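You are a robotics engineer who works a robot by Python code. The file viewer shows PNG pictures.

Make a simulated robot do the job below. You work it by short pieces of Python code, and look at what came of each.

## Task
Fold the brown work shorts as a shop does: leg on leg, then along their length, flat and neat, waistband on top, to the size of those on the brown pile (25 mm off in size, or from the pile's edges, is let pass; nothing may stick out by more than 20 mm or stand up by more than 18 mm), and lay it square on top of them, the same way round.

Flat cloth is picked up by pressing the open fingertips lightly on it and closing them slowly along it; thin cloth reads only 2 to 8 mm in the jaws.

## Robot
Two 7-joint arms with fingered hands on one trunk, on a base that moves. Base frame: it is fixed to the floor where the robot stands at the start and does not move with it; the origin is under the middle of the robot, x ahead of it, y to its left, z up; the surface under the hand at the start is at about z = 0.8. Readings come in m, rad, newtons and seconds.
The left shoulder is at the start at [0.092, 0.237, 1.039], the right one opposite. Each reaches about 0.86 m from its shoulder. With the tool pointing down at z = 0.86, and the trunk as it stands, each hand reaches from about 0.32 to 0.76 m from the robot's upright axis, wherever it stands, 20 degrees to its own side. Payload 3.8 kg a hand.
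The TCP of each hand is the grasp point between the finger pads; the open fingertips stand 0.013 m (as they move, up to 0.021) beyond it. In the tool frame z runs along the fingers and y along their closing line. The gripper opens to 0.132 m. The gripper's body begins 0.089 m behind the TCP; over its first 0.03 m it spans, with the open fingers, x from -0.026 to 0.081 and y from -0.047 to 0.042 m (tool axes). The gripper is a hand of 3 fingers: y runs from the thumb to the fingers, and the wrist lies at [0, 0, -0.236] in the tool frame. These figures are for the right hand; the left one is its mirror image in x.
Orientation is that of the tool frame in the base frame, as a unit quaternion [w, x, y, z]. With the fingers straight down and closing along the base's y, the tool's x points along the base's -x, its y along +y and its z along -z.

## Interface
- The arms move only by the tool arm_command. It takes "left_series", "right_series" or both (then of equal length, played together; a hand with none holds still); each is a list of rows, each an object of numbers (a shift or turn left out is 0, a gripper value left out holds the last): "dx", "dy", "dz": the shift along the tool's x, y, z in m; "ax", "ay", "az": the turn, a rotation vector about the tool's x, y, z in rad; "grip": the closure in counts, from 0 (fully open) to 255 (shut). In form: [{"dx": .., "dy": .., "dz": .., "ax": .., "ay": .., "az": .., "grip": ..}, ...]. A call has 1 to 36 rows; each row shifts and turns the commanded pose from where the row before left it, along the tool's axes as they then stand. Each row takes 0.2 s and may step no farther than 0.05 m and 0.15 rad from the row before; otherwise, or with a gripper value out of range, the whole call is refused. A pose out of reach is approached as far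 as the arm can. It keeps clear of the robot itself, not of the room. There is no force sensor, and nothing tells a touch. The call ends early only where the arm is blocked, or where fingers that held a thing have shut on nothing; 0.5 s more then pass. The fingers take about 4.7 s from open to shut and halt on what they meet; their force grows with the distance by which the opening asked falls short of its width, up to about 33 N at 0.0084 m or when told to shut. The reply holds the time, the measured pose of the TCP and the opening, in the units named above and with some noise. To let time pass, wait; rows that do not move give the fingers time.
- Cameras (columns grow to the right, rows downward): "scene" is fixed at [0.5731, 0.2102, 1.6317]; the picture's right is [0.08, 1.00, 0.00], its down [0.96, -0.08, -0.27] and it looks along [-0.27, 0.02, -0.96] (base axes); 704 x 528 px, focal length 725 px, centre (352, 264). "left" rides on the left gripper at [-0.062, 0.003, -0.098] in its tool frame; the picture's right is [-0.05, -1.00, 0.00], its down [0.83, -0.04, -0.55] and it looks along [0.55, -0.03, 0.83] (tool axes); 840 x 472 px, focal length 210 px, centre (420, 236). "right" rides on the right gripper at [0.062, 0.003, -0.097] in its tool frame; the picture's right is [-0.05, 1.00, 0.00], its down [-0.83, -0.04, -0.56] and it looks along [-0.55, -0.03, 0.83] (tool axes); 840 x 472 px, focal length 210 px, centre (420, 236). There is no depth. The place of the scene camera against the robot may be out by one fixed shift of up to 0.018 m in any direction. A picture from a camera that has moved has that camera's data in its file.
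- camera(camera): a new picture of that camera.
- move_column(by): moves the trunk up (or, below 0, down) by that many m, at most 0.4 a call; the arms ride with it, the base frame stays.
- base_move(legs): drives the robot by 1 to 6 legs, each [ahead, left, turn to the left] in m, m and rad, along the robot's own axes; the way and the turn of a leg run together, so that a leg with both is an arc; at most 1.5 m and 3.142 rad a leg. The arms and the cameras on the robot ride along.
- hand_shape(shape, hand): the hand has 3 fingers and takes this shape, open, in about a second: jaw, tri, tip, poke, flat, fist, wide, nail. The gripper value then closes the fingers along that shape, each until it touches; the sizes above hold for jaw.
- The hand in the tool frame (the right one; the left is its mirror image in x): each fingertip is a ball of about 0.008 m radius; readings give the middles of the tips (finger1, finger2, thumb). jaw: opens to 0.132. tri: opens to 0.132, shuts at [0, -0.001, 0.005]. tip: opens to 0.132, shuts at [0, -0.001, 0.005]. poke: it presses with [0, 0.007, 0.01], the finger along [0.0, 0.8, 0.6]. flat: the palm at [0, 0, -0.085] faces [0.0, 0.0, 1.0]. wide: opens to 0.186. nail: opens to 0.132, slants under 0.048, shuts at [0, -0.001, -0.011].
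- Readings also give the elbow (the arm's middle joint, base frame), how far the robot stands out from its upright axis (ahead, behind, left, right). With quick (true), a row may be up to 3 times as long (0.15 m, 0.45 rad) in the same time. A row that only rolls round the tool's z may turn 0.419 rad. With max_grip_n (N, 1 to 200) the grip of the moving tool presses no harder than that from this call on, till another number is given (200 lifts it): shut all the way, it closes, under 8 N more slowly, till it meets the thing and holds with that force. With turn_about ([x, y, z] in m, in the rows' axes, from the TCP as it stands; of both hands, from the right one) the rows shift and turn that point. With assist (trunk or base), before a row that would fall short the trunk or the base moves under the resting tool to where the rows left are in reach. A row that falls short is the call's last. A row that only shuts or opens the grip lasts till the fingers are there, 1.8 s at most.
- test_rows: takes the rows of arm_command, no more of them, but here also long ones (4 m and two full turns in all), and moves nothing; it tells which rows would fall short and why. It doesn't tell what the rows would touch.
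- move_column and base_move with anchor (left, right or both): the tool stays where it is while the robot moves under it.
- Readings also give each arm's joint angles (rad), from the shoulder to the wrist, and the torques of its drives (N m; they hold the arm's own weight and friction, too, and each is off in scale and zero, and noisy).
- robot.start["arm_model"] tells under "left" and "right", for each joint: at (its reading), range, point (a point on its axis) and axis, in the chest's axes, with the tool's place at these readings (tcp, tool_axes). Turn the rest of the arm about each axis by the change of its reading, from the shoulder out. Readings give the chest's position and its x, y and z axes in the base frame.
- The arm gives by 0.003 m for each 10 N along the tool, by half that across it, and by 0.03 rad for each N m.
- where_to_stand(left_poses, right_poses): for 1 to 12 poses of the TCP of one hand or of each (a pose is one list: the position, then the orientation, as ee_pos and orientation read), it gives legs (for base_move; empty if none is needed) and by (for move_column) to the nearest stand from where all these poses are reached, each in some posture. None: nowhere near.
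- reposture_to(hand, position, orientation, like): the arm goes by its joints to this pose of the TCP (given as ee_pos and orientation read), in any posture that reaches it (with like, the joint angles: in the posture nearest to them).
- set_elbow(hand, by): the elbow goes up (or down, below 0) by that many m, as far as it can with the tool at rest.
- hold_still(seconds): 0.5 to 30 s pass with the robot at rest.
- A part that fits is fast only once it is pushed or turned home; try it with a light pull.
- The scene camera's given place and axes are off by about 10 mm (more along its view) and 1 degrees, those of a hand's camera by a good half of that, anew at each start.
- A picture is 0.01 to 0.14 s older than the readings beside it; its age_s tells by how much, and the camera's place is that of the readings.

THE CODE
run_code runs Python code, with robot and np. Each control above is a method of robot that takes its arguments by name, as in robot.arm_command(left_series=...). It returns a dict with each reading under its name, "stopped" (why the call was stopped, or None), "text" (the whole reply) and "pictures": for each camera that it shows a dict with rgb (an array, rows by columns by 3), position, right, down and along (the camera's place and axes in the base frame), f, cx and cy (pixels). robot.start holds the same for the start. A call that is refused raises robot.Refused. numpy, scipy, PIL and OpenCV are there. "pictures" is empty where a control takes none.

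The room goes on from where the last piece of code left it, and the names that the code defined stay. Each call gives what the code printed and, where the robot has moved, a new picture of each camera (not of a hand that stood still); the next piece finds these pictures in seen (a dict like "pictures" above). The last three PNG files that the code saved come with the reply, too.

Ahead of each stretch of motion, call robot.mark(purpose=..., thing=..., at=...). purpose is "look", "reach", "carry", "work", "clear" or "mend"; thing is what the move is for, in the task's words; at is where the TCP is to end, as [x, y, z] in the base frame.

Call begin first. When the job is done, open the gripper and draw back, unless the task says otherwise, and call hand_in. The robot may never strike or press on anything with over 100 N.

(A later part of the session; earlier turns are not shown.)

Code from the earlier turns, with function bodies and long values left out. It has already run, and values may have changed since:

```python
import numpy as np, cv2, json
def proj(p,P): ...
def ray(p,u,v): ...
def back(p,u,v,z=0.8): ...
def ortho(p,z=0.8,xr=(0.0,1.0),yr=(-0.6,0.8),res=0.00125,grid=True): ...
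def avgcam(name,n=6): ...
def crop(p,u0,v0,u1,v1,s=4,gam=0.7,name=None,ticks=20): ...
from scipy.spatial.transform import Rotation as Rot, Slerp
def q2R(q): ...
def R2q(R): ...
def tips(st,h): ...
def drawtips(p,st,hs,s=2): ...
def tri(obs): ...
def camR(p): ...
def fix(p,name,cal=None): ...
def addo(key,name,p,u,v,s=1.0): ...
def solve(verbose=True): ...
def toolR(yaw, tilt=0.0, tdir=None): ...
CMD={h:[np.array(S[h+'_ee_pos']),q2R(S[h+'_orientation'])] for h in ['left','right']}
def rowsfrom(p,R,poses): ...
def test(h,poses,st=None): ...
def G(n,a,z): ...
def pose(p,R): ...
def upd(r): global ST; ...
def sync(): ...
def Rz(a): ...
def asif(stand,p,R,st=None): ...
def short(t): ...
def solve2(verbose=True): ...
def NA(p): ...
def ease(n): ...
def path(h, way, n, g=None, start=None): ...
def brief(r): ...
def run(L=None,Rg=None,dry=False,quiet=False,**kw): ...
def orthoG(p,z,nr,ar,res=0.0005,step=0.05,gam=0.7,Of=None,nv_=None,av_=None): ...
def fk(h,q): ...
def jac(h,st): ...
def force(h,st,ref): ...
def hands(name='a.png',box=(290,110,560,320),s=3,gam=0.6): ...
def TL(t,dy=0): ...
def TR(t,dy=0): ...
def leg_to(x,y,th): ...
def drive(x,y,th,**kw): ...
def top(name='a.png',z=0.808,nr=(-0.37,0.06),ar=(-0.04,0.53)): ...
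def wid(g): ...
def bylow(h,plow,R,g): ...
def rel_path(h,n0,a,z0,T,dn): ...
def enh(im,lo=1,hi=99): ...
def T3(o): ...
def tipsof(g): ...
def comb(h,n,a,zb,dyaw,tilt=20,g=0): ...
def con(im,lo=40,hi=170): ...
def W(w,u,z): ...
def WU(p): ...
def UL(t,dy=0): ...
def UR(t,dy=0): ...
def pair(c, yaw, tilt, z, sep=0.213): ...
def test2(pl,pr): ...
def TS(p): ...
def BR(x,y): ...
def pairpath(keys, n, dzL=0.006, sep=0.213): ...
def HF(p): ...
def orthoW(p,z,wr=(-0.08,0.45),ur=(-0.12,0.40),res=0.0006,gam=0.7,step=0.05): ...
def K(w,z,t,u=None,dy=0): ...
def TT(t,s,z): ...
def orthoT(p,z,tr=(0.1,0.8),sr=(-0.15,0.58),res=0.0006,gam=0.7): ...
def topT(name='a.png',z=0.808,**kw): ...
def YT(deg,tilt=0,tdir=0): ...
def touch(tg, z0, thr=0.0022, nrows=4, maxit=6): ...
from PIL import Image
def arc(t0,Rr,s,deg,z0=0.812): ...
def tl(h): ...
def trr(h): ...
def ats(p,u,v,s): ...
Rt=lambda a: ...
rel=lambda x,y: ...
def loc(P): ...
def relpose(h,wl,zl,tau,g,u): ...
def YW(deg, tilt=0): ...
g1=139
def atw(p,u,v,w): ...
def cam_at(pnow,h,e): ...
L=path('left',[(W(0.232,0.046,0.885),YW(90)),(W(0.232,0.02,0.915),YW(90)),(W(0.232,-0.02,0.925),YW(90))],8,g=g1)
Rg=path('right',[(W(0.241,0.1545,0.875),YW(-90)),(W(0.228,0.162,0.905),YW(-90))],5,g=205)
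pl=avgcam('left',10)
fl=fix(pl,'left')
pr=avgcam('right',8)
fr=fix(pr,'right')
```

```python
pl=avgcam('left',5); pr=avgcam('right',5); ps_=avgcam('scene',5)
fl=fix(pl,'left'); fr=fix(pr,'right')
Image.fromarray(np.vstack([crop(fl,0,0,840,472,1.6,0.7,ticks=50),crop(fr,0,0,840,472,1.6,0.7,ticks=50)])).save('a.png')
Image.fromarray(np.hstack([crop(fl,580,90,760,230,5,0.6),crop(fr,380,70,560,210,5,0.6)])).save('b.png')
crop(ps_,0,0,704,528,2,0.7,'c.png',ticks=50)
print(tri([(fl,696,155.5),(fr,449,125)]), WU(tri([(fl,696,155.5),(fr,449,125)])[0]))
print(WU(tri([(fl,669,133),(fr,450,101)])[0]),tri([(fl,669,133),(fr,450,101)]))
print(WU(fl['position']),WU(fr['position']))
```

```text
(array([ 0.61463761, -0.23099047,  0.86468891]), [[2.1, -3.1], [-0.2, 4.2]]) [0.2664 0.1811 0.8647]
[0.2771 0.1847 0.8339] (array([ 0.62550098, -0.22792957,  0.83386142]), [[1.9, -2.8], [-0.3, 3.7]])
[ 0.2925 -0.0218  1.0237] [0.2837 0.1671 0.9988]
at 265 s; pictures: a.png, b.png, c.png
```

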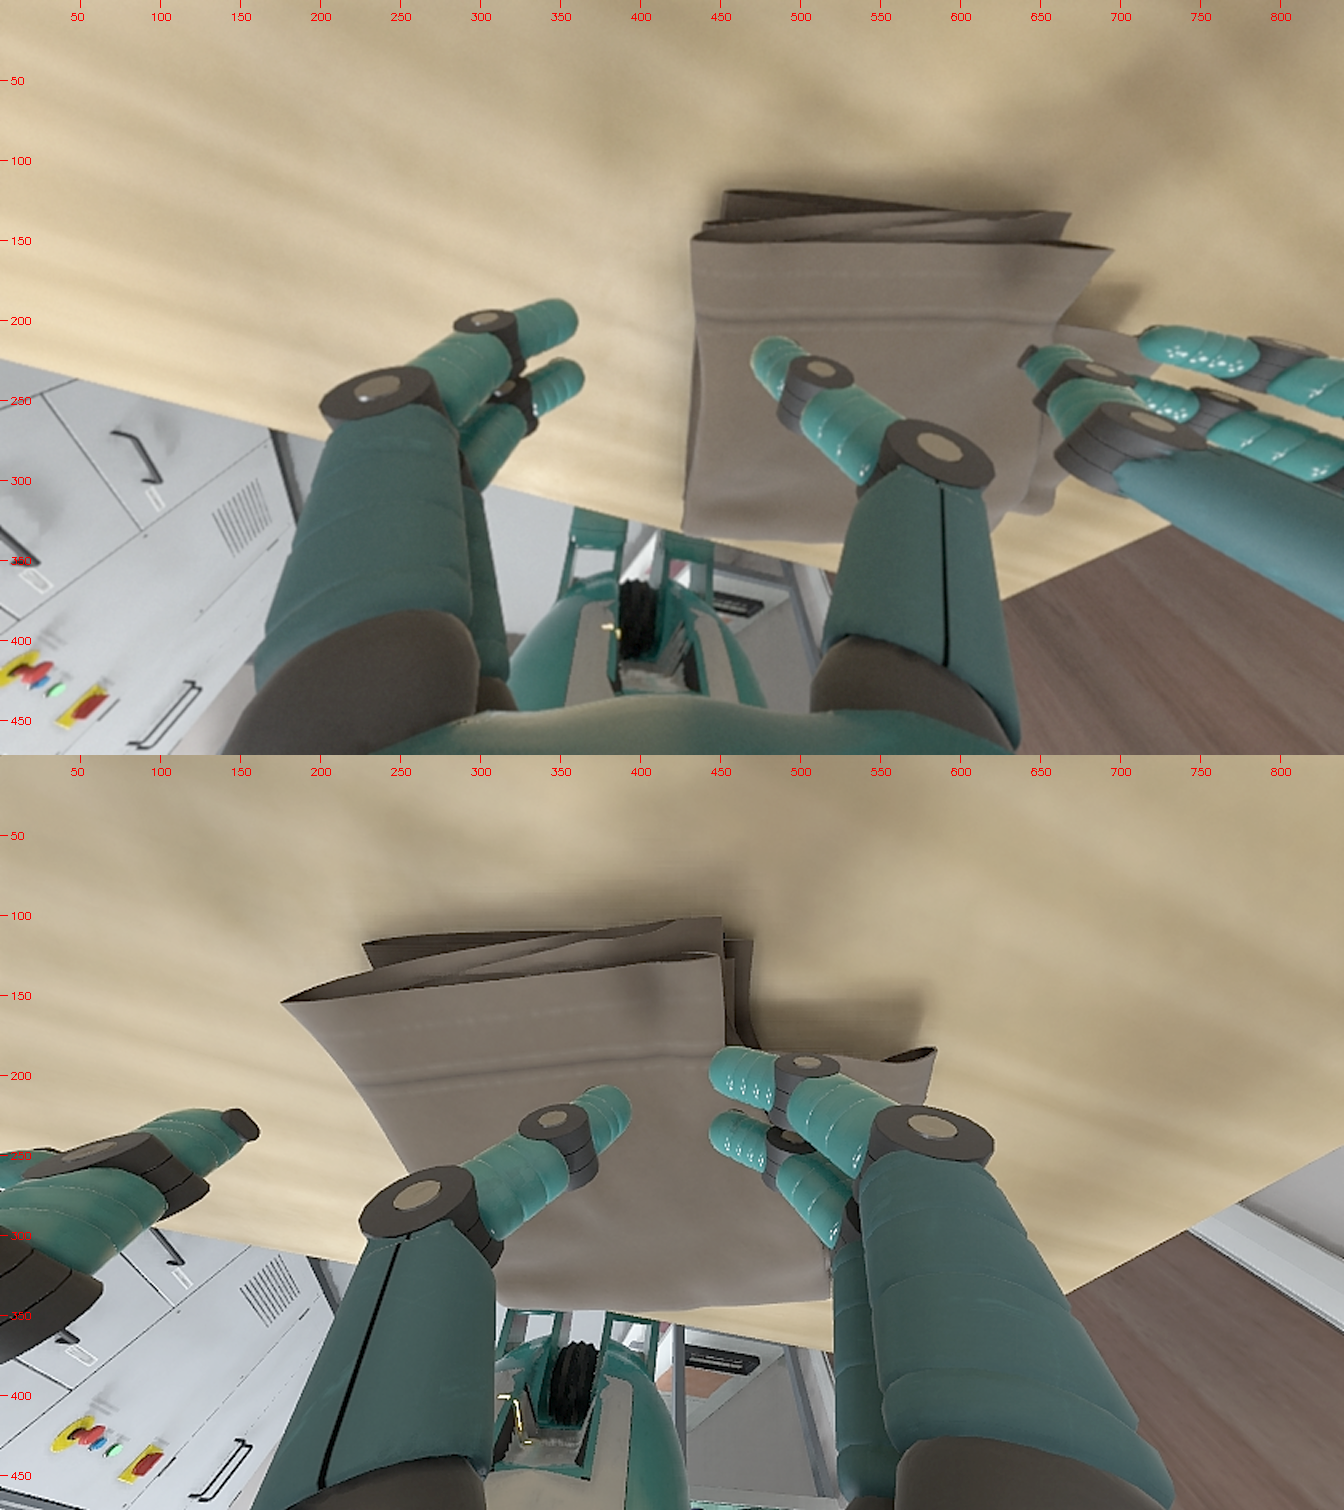

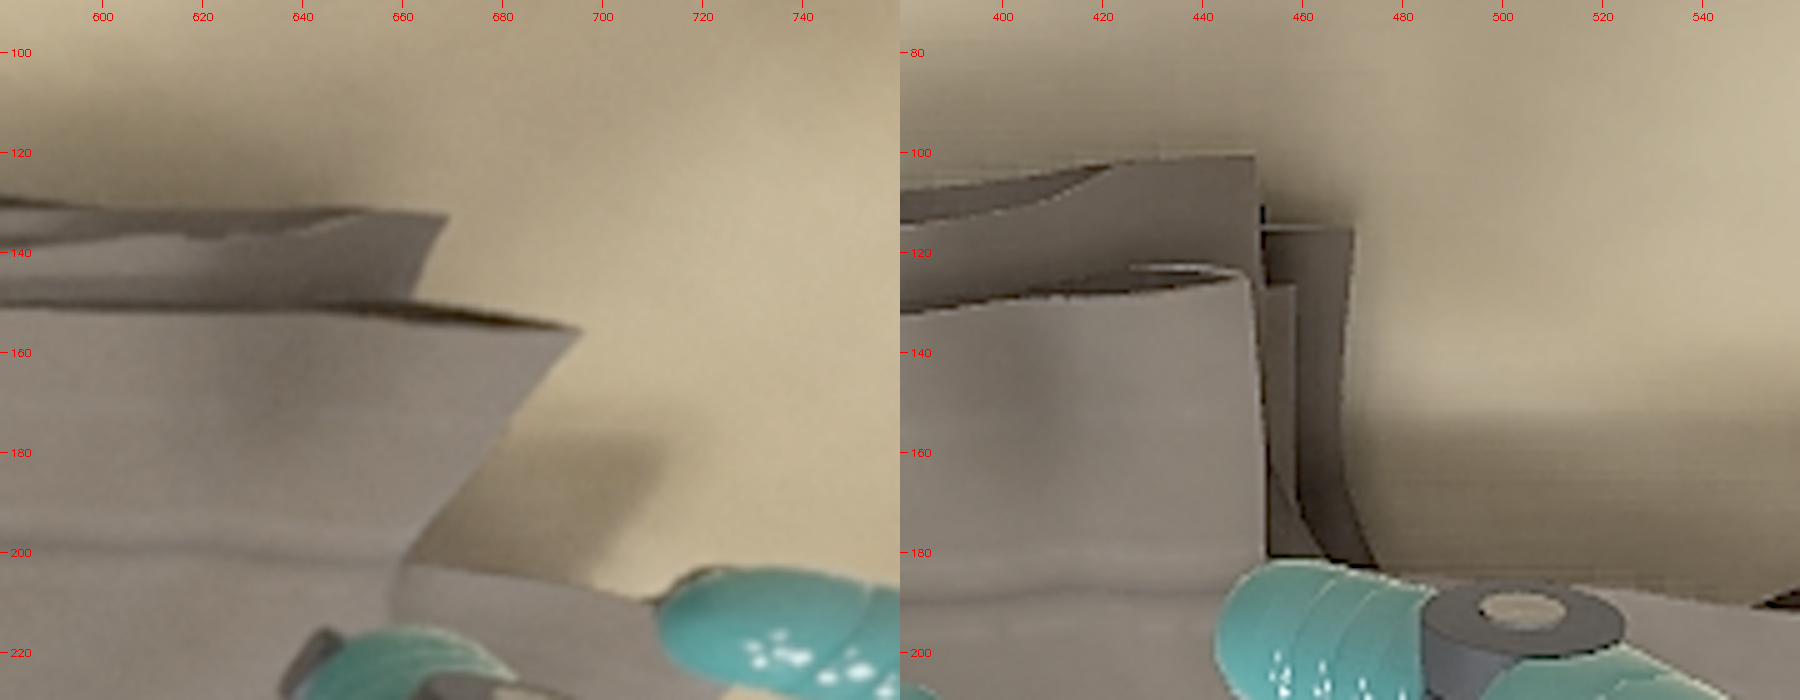

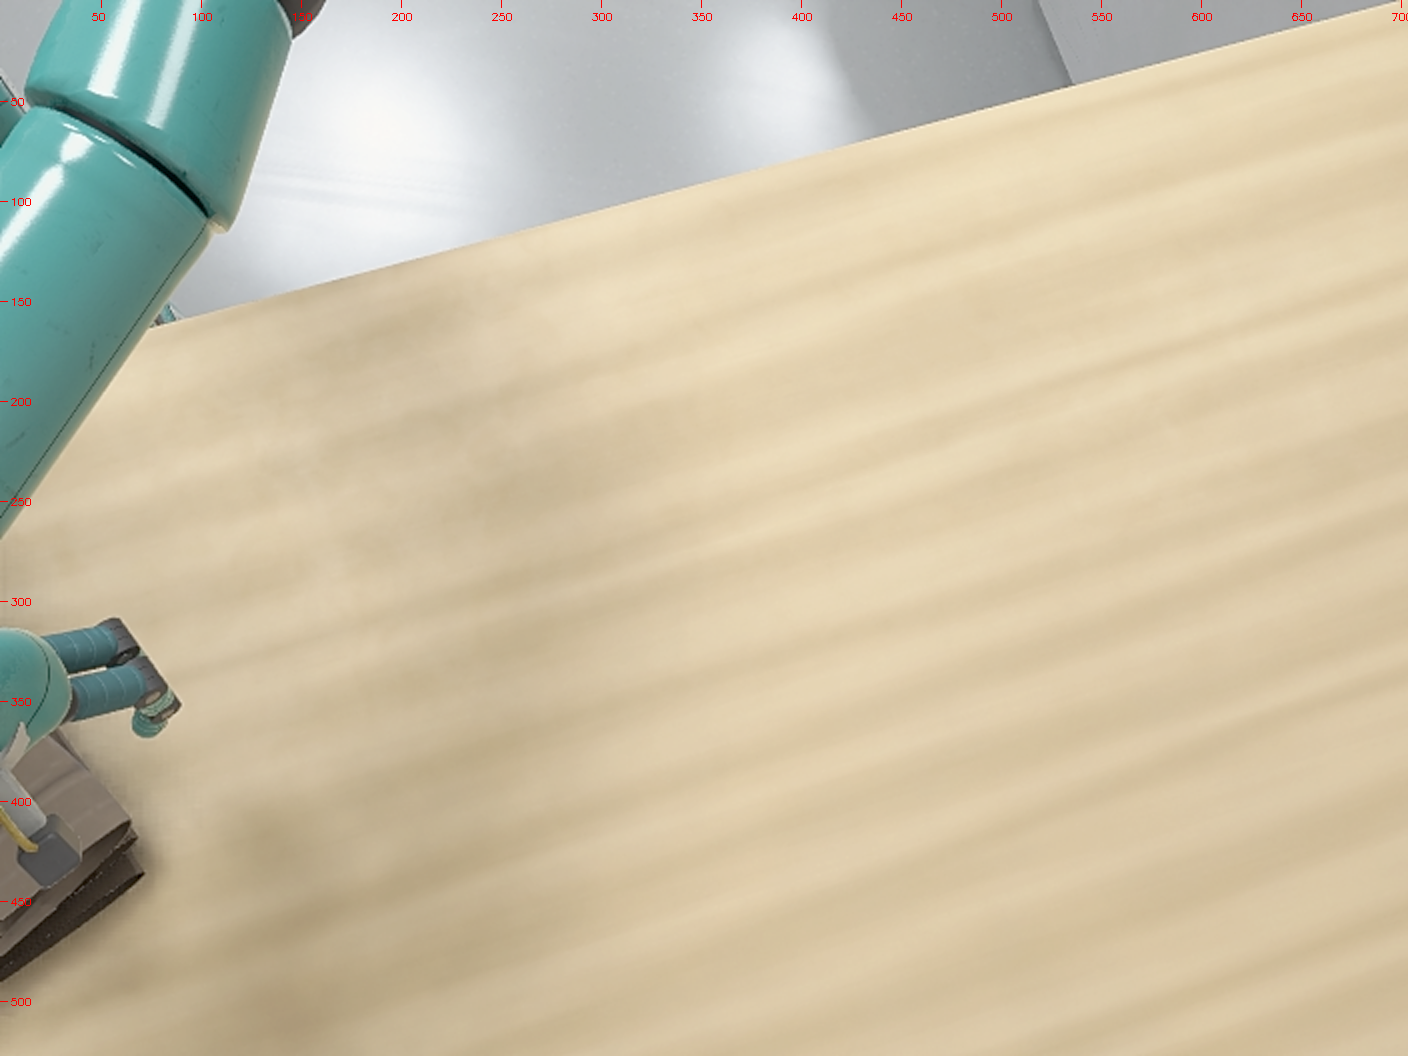

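```python
def match(pa,ua,va,pb,poly):
    poly=np.array(poly,float); best=None
    for i in range(len(poly)-1):
        for t in np.linspace(0,1,40):
            q=poly[i]*(1-t)+poly[i+1]*t
            X,res=tri([(pa,ua,va),(pb,q[0],q[1])]); e=abs(res[1][1]-3.9)+abs(res[0][1]+3.0)
            if best is None or e<best[0]: best=(e,WU(X),q.round(1),res)
    return best
for a in [(696,155.5),(688,165),(680,176),(670,189),(661,201),(657,213)]:
    print(a,match(fl,*a,fr,[(449,125),(451,145),(452.5,165),(453,180),(454,210)]))
print('left corner', WU(tri([(fl,432,149),(fr,176,154)])[0]),tri([(fl,432,149),(fr,176,154)])[1])
print('crease',WU(tri([(fl,640,160),(fr,403,138)])[0]),tri([(fl,640,160),(fr,403,138)])[1])
print('pile corner', WU(tri([(fl,452,119),(fr,226,118)])[0]),tri([(fl,452,119),(fr,226,118)])[1])
Image.fromarray(np.hstack([orthoW(fl,0.85,res=0.0007),orthoW(fr,0.85,res=0.0007)])).save('a.png')
print(CMD)
print(robot.camera(camera='left')['text'][:1500])
```

```text
(696, 155.5) (0.10000000000000009, array([0.2662, 0.1812, 0.8647]), array([449.1, 125.5]), [[1.9, -2.9], [-0.2, 3.9]])
(688, 165) (0.20000000000000018, array([0.2592, 0.1822, 0.8632]), array([450.3, 138.3]), [[1.7, -2.9], [-0.2, 3.8]])
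(680, 176) (0.20000000000000018, array([0.2508, 0.1832, 0.8623]), array([451.5, 152.2]), [[1.6, -3.1], [-0.2, 4.0]])
(670, 189) (0.10000000000000009, array([0.2398, 0.1844, 0.8609]), array([452.6, 169.2]), [[1.2, -3.0], [-0.1, 3.8]])
(661, 201) (0.30000000000000027, array([0.2292, 0.1851, 0.86  ]), array([453.1, 183.8]), [[1.1, -3.2], [-0.0, 4.0]])
(657, 213) (0.3999999999999999, array([0.2195, 0.1855, 0.8628]), array([453.6, 198.5]), [[0.8, -3.3], [0.0, 4.0]])
left corner [ 0.2581 -0.0098  0.845 ] [[0.2, -1.8], [0.9, 2.0]]
crease [0.2595 0.1533 0.854 ] [[1.5, -3.0], [0.1, 3.8]]
pile corner [0.2767 0.0088 0.8084] [[0.2, -1.4], [0.7, 1.6]]
{'left': [array([ 0.47240278, -0.08472336,  0.925     ]), array([[-0.82412619, -0.56640624,  0.        ],
       [-0.56640624,  0.82412619,  0.        ],
       [-0.        ,  0.        , -1.        ]])], 'right': [array([ 0.57219221, -0.23697996,  0.905     ]), array([[ 0.82412619,  0.56640624,  0.        ],
       [ 0.56640624, -0.82412619,  0.        ],
       [ 0.        ,  0.        , -1.        ]])]}
taken
at 265 s; pictures: a.png
```

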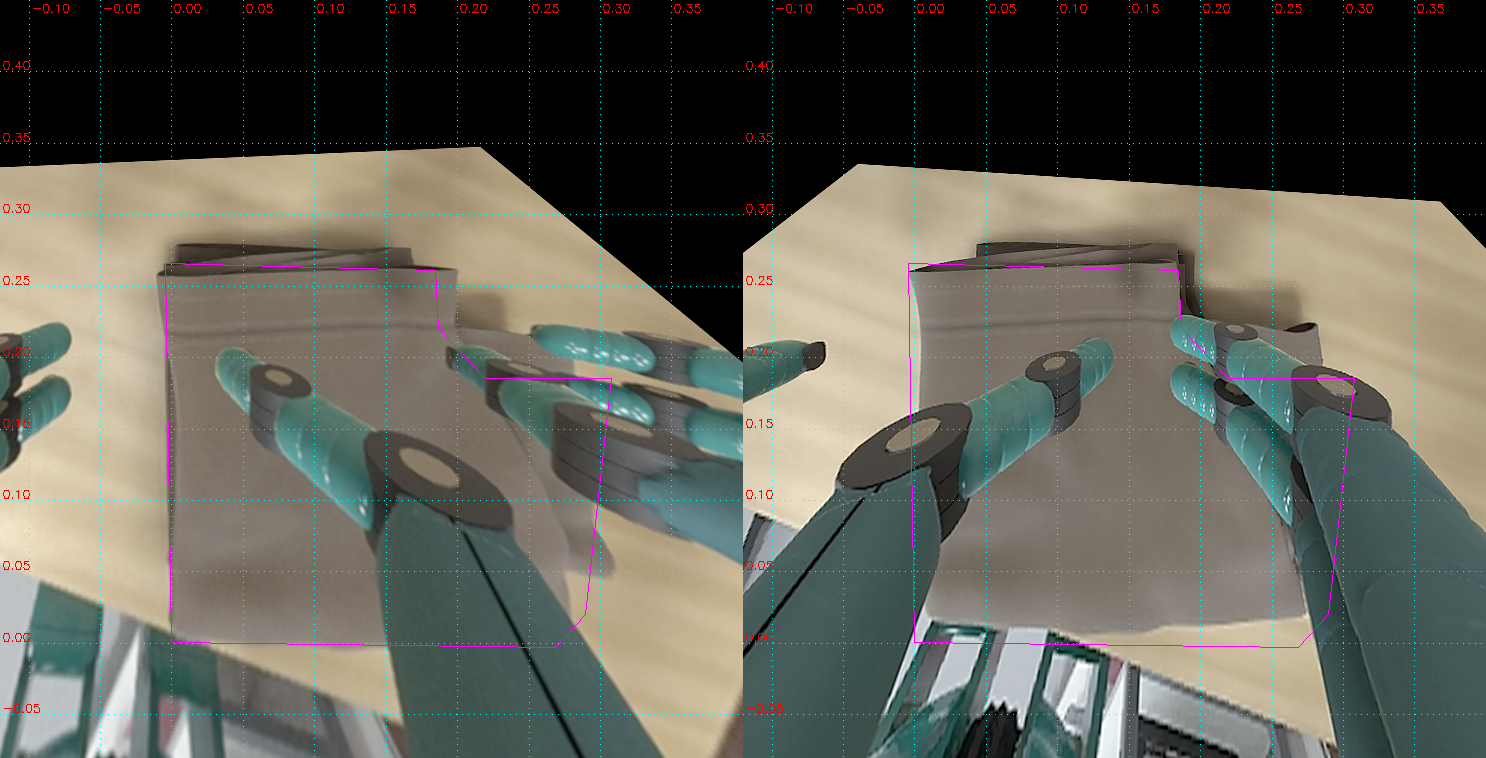

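```python
robot.mark(purpose='reach',thing='raised side edge of the folded shorts',at=W(0.175,0.245,0.905).tolist())
r=run(None,path('right',[(W(0.175,0.245,0.905),YW(-90))],4,g=205))
pl=avgcam('left',5); pr=avgcam('right',5)
fl=fix(pl,'left'); fr=fix(pr,'right')
Image.fromarray(np.vstack([crop(fl,0,0,840,472,1.6,0.7,ticks=50),crop(fr,0,0,840,472,1.6,0.7,ticks=50)])).save('a.png')
Image.fromarray(np.hstack([crop(fl,560,120,760,340,4,0.6),crop(fr,260,40,520,260,4,0.6)])).save('b.png')
print(wid(205))
```

```text
t=266.6 stopped=None base=[-0.0056, -0.3903, 0.384] chest=[0.0045, -0.3828, 1.1488]
 left p=[0.4726, -0.0846, 0.9253] err=[0.2 0.1 0.3] rot=[-0.005  0.003 -0.003] w=0.0602 tips=[[-0.0123, 0.0382, 0.0053], [0.0124, 0.0377, 0.0055], [-0.0001, -0.0389, 0.0042]]
    q=[1.749, 0.756, -1.279, 1.356, -1.541, 1.555, -0.389] tq=[17.93, 5.2, 6.87, -0.07, -0.04, 0.03, 0.01] elbow=[0.209, 0.0562, 1.1649]
 right p=[0.5761, -0.3359, 0.905] err=[ 0.6 -0.5  0. ] rot=[0.005 0.004 0.001] w=0.0255 tips=[[0.0117, 0.0208, 0.005], [-0.0121, 0.0211, 0.005], [-0.0005, -0.022, 0.0038]]
    q=[1.78, 0.939, -1.468, 1.435, -1.44, 1.403, -0.922] tq=[16.77, 5.55, 5.61, -0.8, 0.36, 0.01, 0.01] elbow=[0.457, -0.6072, 1.187]

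0.025882352941176467
at 267 s; pictures: scene, right, a.png, b.png
```

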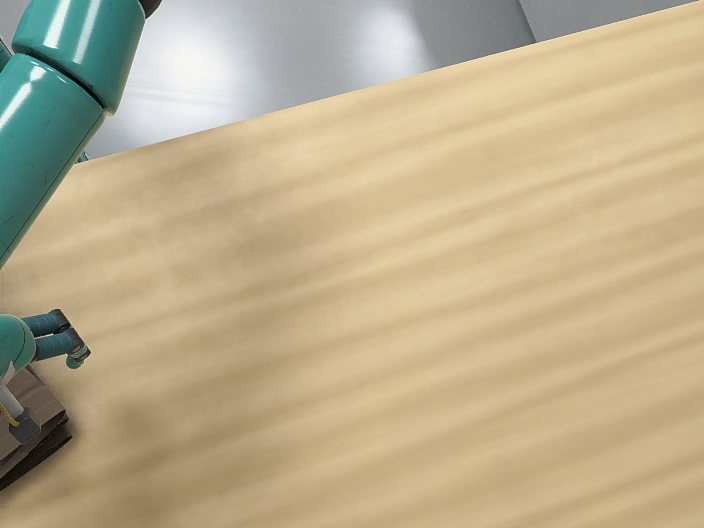

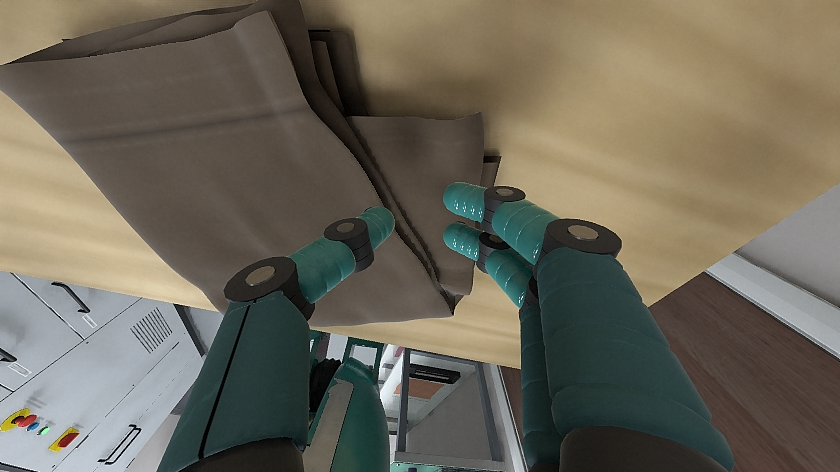

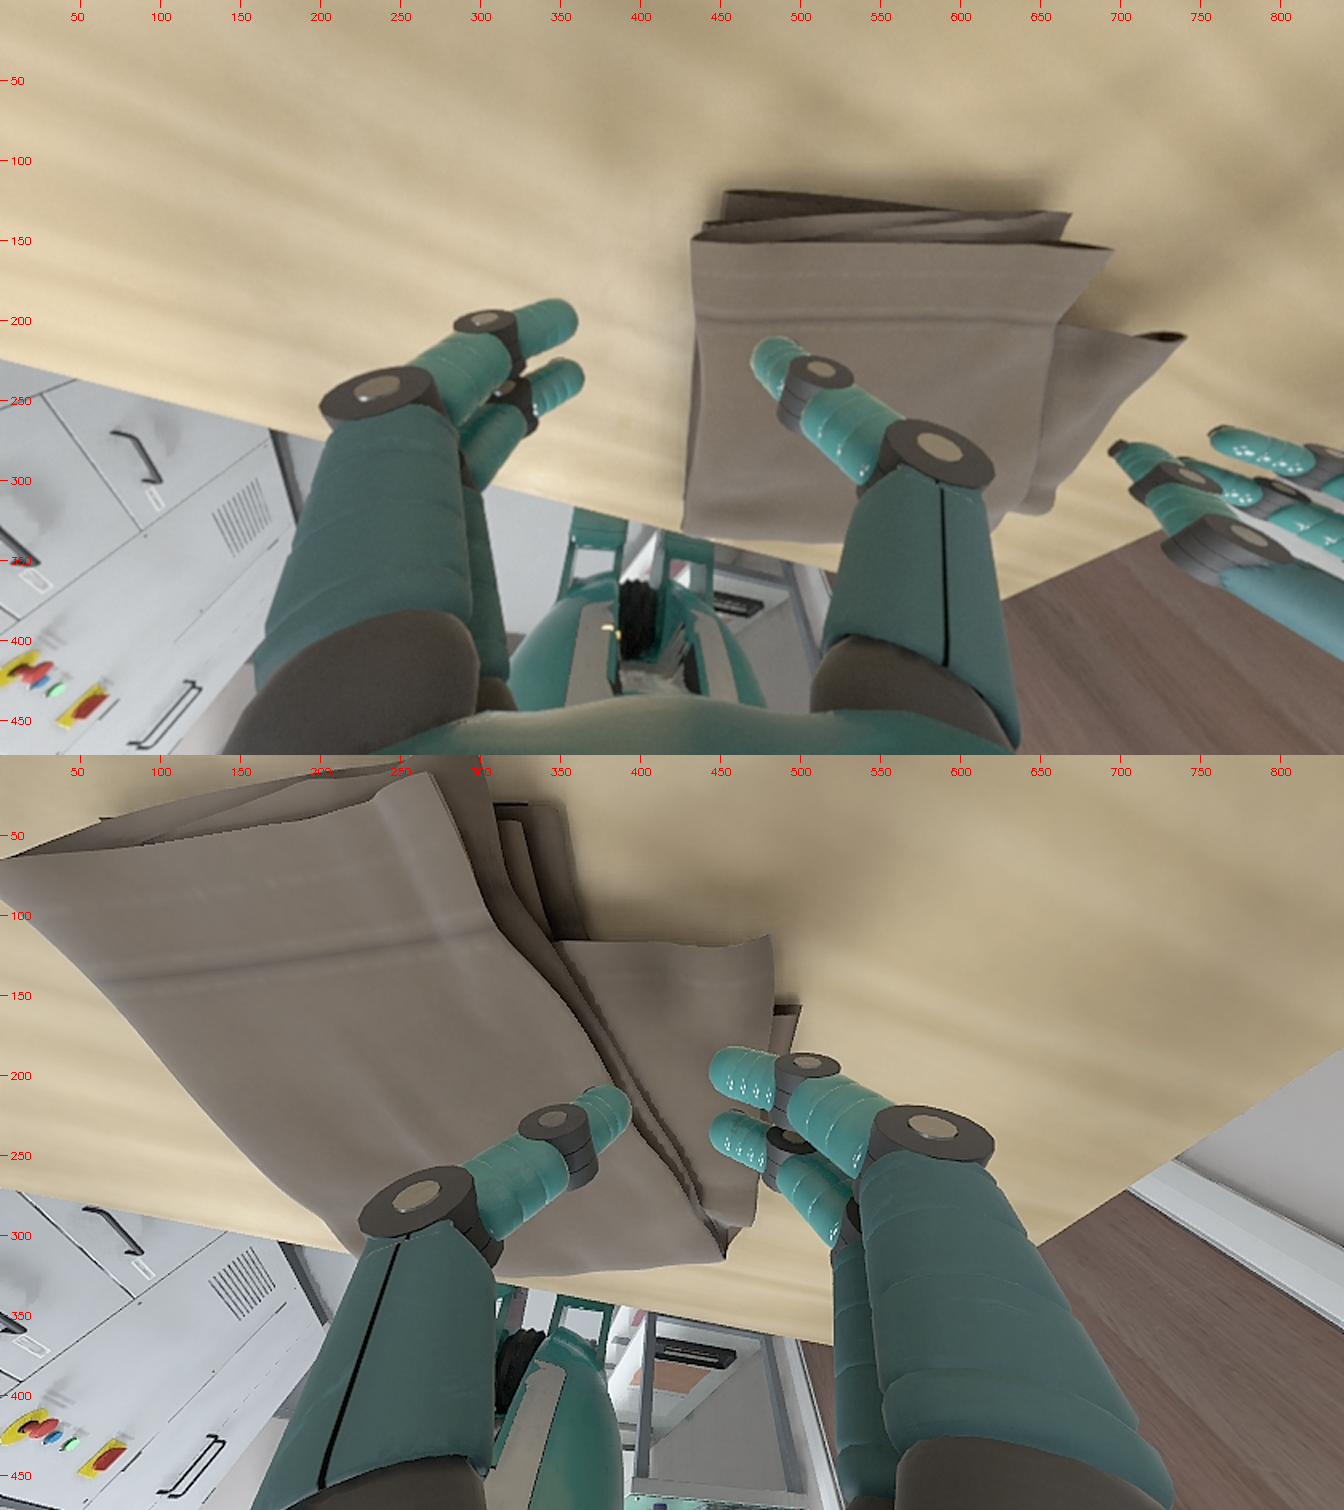

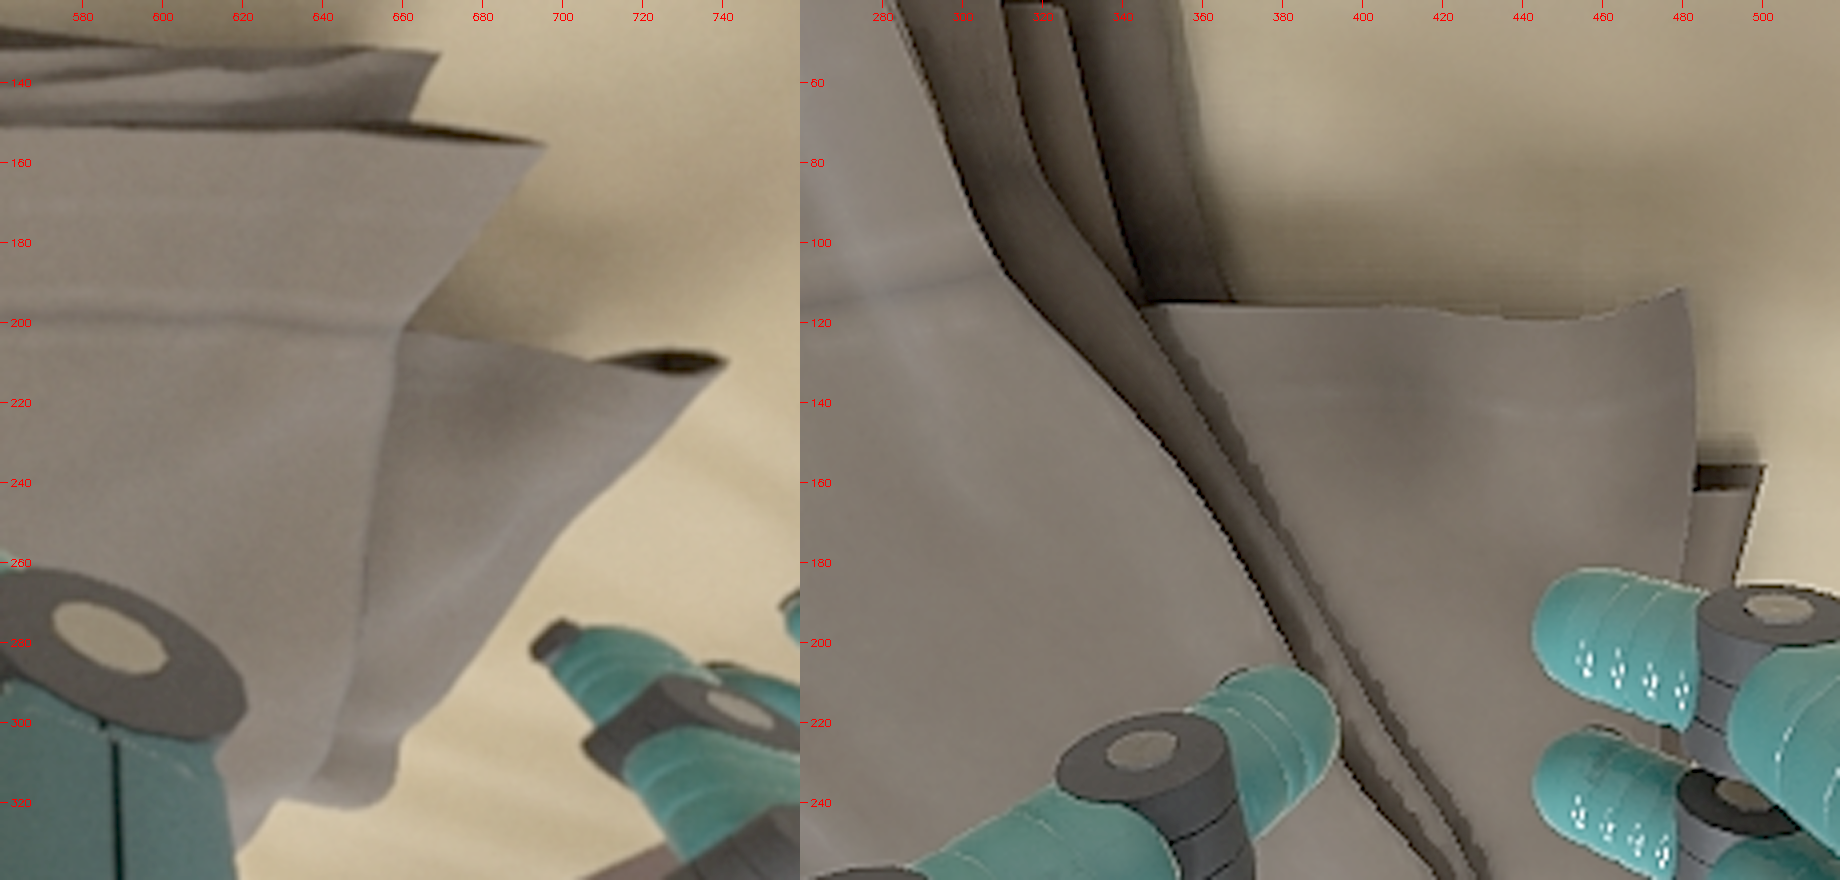

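```python
for nm,a,b in [('corner',(696,155.5),(267,11)),('band',(661,201),(310,108)),('hem',(742,209.5),(480.5,111))]:
    X,res=tri([(fl,*a),(fr,*b)]); print(nm,WU(X),res)
def match(pa,ua,va,pb,poly,off=0):
    poly=np.array(poly,float); best=None
    for i in range(len(poly)-1):
        for t in np.linspace(0,1,40):
            q=poly[i]*(1-t)+poly[i+1]*t
            X,res=tri([(pa,ua,va),(pb,q[0],q[1])]); e=abs(res[1][1]-off)+0.0
            if best is None or e<best[0]: best=(e,WU(X).tolist(),q.round(1).tolist(),res)
    return best[1:]
edge=[(267,11),(283,40),(301,92),(310,108),(340,139),(360,165),(384,204),(395,228),(418,258),(440,290),(453,313)]
for a in [(688,165),(670,189),(661,201),(657,215),(654,235),(652,255),(650,275),(647,292),(642,308)]:
    print(a,match(fl,*a,fr,edge,2.5))
Image.fromarray(np.hstack([crop(fl,600,260,700,350,8,0.6,ticks=10),crop(fr,400,240,500,330,8,0.55,ticks=10)])).save('b.png')
```

```text
corner [0.2655 0.1817 0.8644] [[1.8, -1.6], [0.8, 3.7]]
band [0.2276 0.1858 0.8601] [[0.9, -1.2], [0.1, 2.1]]
hem [0.2182 0.285  0.8469] [[2.6, -2.1], [-1.2, 4.1]]
(688, 165) ([0.2579, 0.1834, 0.8624], [280.5, 35.5], [[1.2, -1.1], [0.4, 2.4]])
(670, 189) ([0.2388, 0.1841, 0.8616], [298.2, 84.0], [[1.1, -1.2], [0.3, 2.4]])
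(661, 201) ([0.2279, 0.1857, 0.8602], [309.5, 107.2], [[1.1, -1.4], [0.2, 2.5]])
(657, 215) ([0.2137, 0.1946, 0.8575], [333.8, 132.6], [[1.1, -1.5], [0.0, 2.5]])
(654, 235) ([0.1926, 0.2065, 0.8572], [360.6, 166.0], [[0.8, -1.5], [-0.1, 2.4]])
(652, 255) ([0.1715, 0.2158, 0.8602], [379.1, 196.0], [[0.7, -1.8], [-0.3, 2.7]])
(650, 275) ([0.1492, 0.2241, 0.8649], [393.9, 225.5], [[0.4, -1.9], [-0.3, 2.6]])
(647, 292) ([0.1247, 0.2363, 0.8655], [412.7, 251.1], [[0.1, -1.9], [-0.2, 2.5]])
(642, 308) ([0.0971, 0.2488, 0.8649], [429.3, 274.4], [[-0.1, -1.9], [-0.2, 2.5]])
at 267 s; pictures: b.png
```

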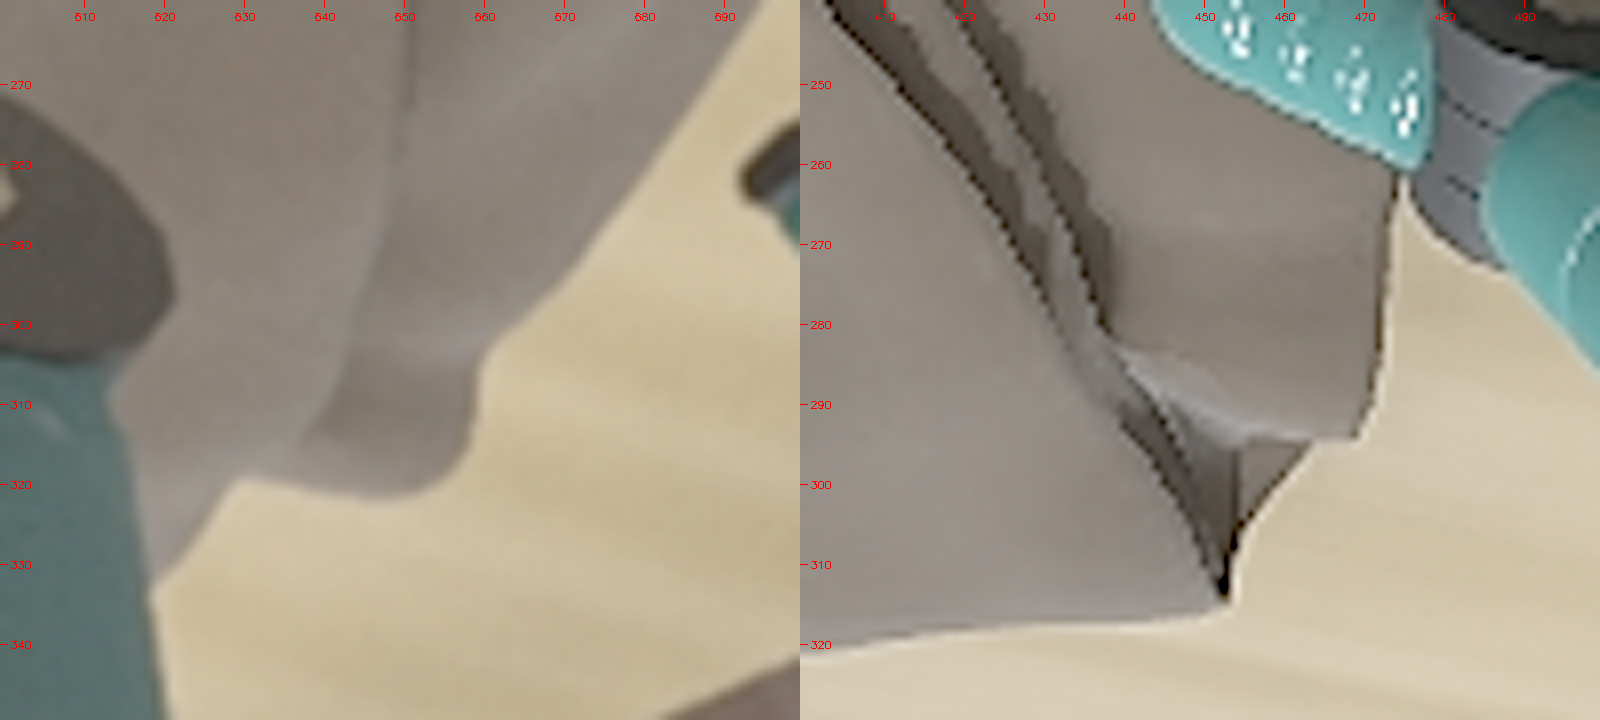

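```python
def pat(h,w,u,zc,R,zup=0.885,n=4,dwell=4,g=None,via=None):
    way=([via] if via else [])+[(W(w,u,zup-0.008),R)]
    a=path(h,way,n,g=g)
    b=[(W(w,u,z),R,g) for z in [zc+0.012,zc+0.004,zc]]+[(W(w,u,zc),R,g)]*dwell
    return a+b
robot.mark(purpose='work',thing='hem bump of the folded shorts: pat flat',at=W(0.07,0.257,0.853).tolist())
r=run(None,pat('right',0.07,0.257,0.853,YW(-90),zup=0.893,n=5,dwell=4,g=205))
print(WU(np.array(r['right']['ee_pos'])) if 'right' in r else r.keys())
pl=avgcam('left',3); pr=avgcam('right',3)
Image.fromarray(np.hstack([crop(pl,560,220,760,380,4,0.6),crop(pr,320,140,520,300,4,0.6)])).save('b.png')
```

```text
t=269.0 stopped=None base=[-0.0056, -0.3903, 0.384] chest=[0.0053, -0.3824, 1.147]
 left p=[0.4723, -0.0845, 0.9252] err=[-0.1  0.2  0.2] rot=[-0.005  0.003 -0.003] w=0.0602 tips=[[-0.0123, 0.0382, 0.0053], [0.0124, 0.0377, 0.0055], [-0.0001, -0.0389, 0.0042]]
    q=[1.756, 0.761, -1.278, 1.361, -1.539, 1.56, -0.386] tq=[17.91, 5.4, 6.99, 0.11, -0.01, 0.02, 0.01] elbow=[0.2098, 0.0569, 1.1639]
 right p=[0.4962, -0.4037, 0.8552] err=[0.4 1.1 2.2] rot=[0.008 0.002 0.001] w=0.0255 tips=[[0.0117, 0.0208, 0.005], [-0.0121, 0.0211, 0.005], [0.0003, -0.021, 0.0039]]
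    q=[1.682, 1.175, -1.524, 1.906, -1.566, 1.264, -0.693] tq=[10.3, 5.49, 3.86, 0.31, 0.17, 0.22, 0.03] elbow=[0.4429, -0.6858, 1.1799]

dict_keys(['stopped', 'text', 'time', 'left_ee_pos', 'left_orientation', 'left_width', 'left_shape', 'left_fingertips', 'left_joint angles', 'left_joint torques', 'left_elbow', 'right_ee_pos', 'right_orientation', 'right_width', 'right_shape', 'right_fingertips', 'right_joint angles', 'right_joint torques', 'right_elbow', "right joints allow a turn about the tool's z of", 'trunk travel left (down, up)', 'robot x, y, heading', 'stands out', 'chest position', 'chest axes', 'pictures'])
at 269 s; pictures: scene, right, b.png
```

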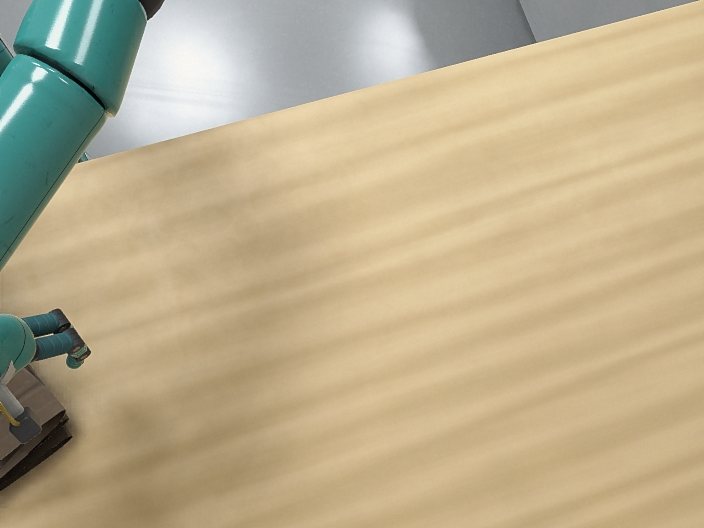

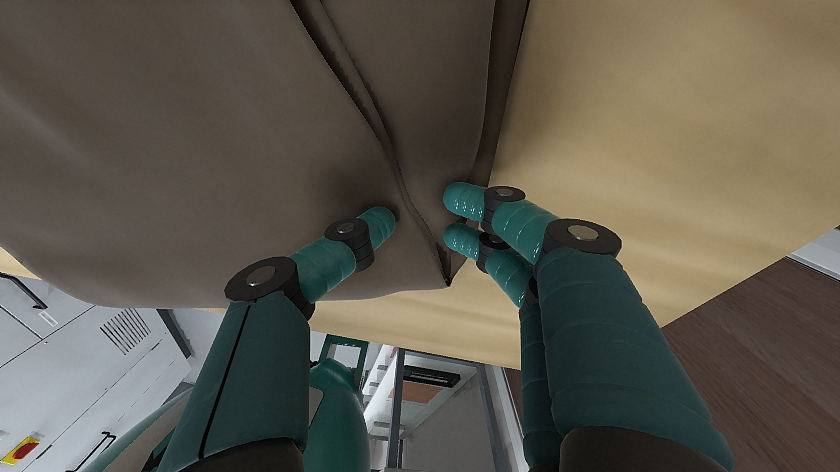

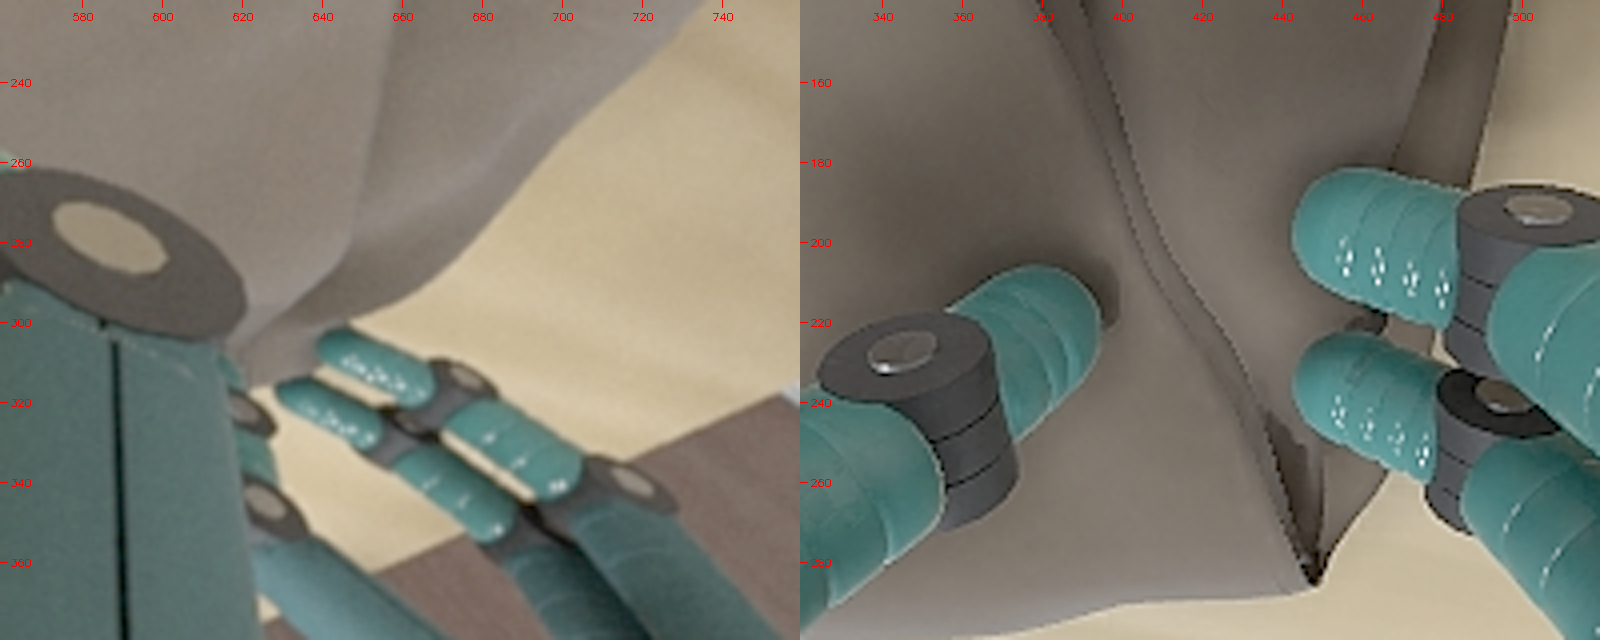

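```python
def hop(h,w,u,zc,R,zup=0.885,dwell=4,g=205,n=5):
    p0,R0=CMD[h]; q=WU(p0)
    way=[(W(q[0],q[1],zup-0.01),R0),((W(q[0],q[1],zup)+W(w,u,zup))/2,Slerp([0,1],Rot.from_matrix([R0,R]))(0.5).as_matrix()),(W(w,u,zup-0.01),R)]
    a=path(h,way,n,g=g)
    return a+[(W(w,u,z),R,g) for z in [zc+0.011,zc+0.003,zc]]+[(W(w,u,zc),R,g)]*dwell
robot.mark(purpose='work',thing='side edge of the folded shorts: pat flat',at=W(0.107,0.2155,0.853).tolist())
r=run(None,hop('right',0.107,0.2155,0.853,YW(-70),zup=0.893,n=6,dwell=2),quiet=True); print(WU(np.array(r['right_ee_pos'])))
a1=avgcam('right',1)
robot.mark(purpose='work',thing='side edge of the folded shorts: pat flat',at=W(0.154,0.1945,0.853).tolist())
r=run(None,hop('right',0.154,0.1945,0.853,YW(-70),zup=0.893,n=5,dwell=2),quiet=True); print(WU(np.array(r['right_ee_pos'])))
a2=avgcam('right',1)
robot.mark(purpose='reach',thing='waist corner of the folded shorts',at=W(0.195,0.215,0.905).tolist())
r=run(None,path('right',[(W(0.154,0.1945,0.88),YW(-70)),(W(0.195,0.215,0.905),YW(-90))],6,g=205))
pl=avgcam('left',5); pr=avgcam('right',5)
fl=fix(pl,'left'); fr=fix(pr,'right')
Image.fromarray(np.hstack([crop(a1,320,100,520,300,4,0.6),crop(a2,320,100,520,300,4,0.6)])).save('a.png')
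Image.fromarray(np.hstack([crop(fl,560,120,760,340,4,0.6),crop(fr,280,40,520,260,4,0.6)])).save('b.png')
```

```text
[0.1082 0.2159 0.8555]
[0.1549 0.1949 0.855 ]
t=275.6 stopped=None base=[-0.0056, -0.3903, 0.384] chest=[0.0052, -0.3827, 1.1481]
 left p=[0.4728, -0.0845, 0.9248] err=[ 0.4  0.2 -0.2] rot=[-0.005  0.003 -0.003] w=0.0602 tips=[[-0.0123, 0.0382, 0.0053], [0.0124, 0.0377, 0.0055], [-0.0001, -0.0389, 0.0042]]
    q=[1.751, 0.757, -1.279, 1.356, -1.541, 1.557, -0.387] tq=[17.65, 5.05, 6.99, 0.03, 0.0, -0.01, 0.0] elbow=[0.2092, 0.056, 1.1651]
 right p=[0.5752, -0.2991, 0.905] err=[0.2 0.3 0. ] rot=[ 0.001  0.003 -0.001] w=0.028 tips=[[0.0123, 0.0206, 0.0052], [-0.0121, 0.021, 0.005], [-0.0004, -0.022, 0.0041]]
    q=[1.806, 0.831, -1.471, 1.333, -1.436, 1.415, -0.909] tq=[17.6, 5.82, 5.91, -0.41, 0.17, -0.12, 0.06] elbow=[0.458, -0.5708, 1.1831]
at 276 s; pictures: scene, right, a.png, b.png
```

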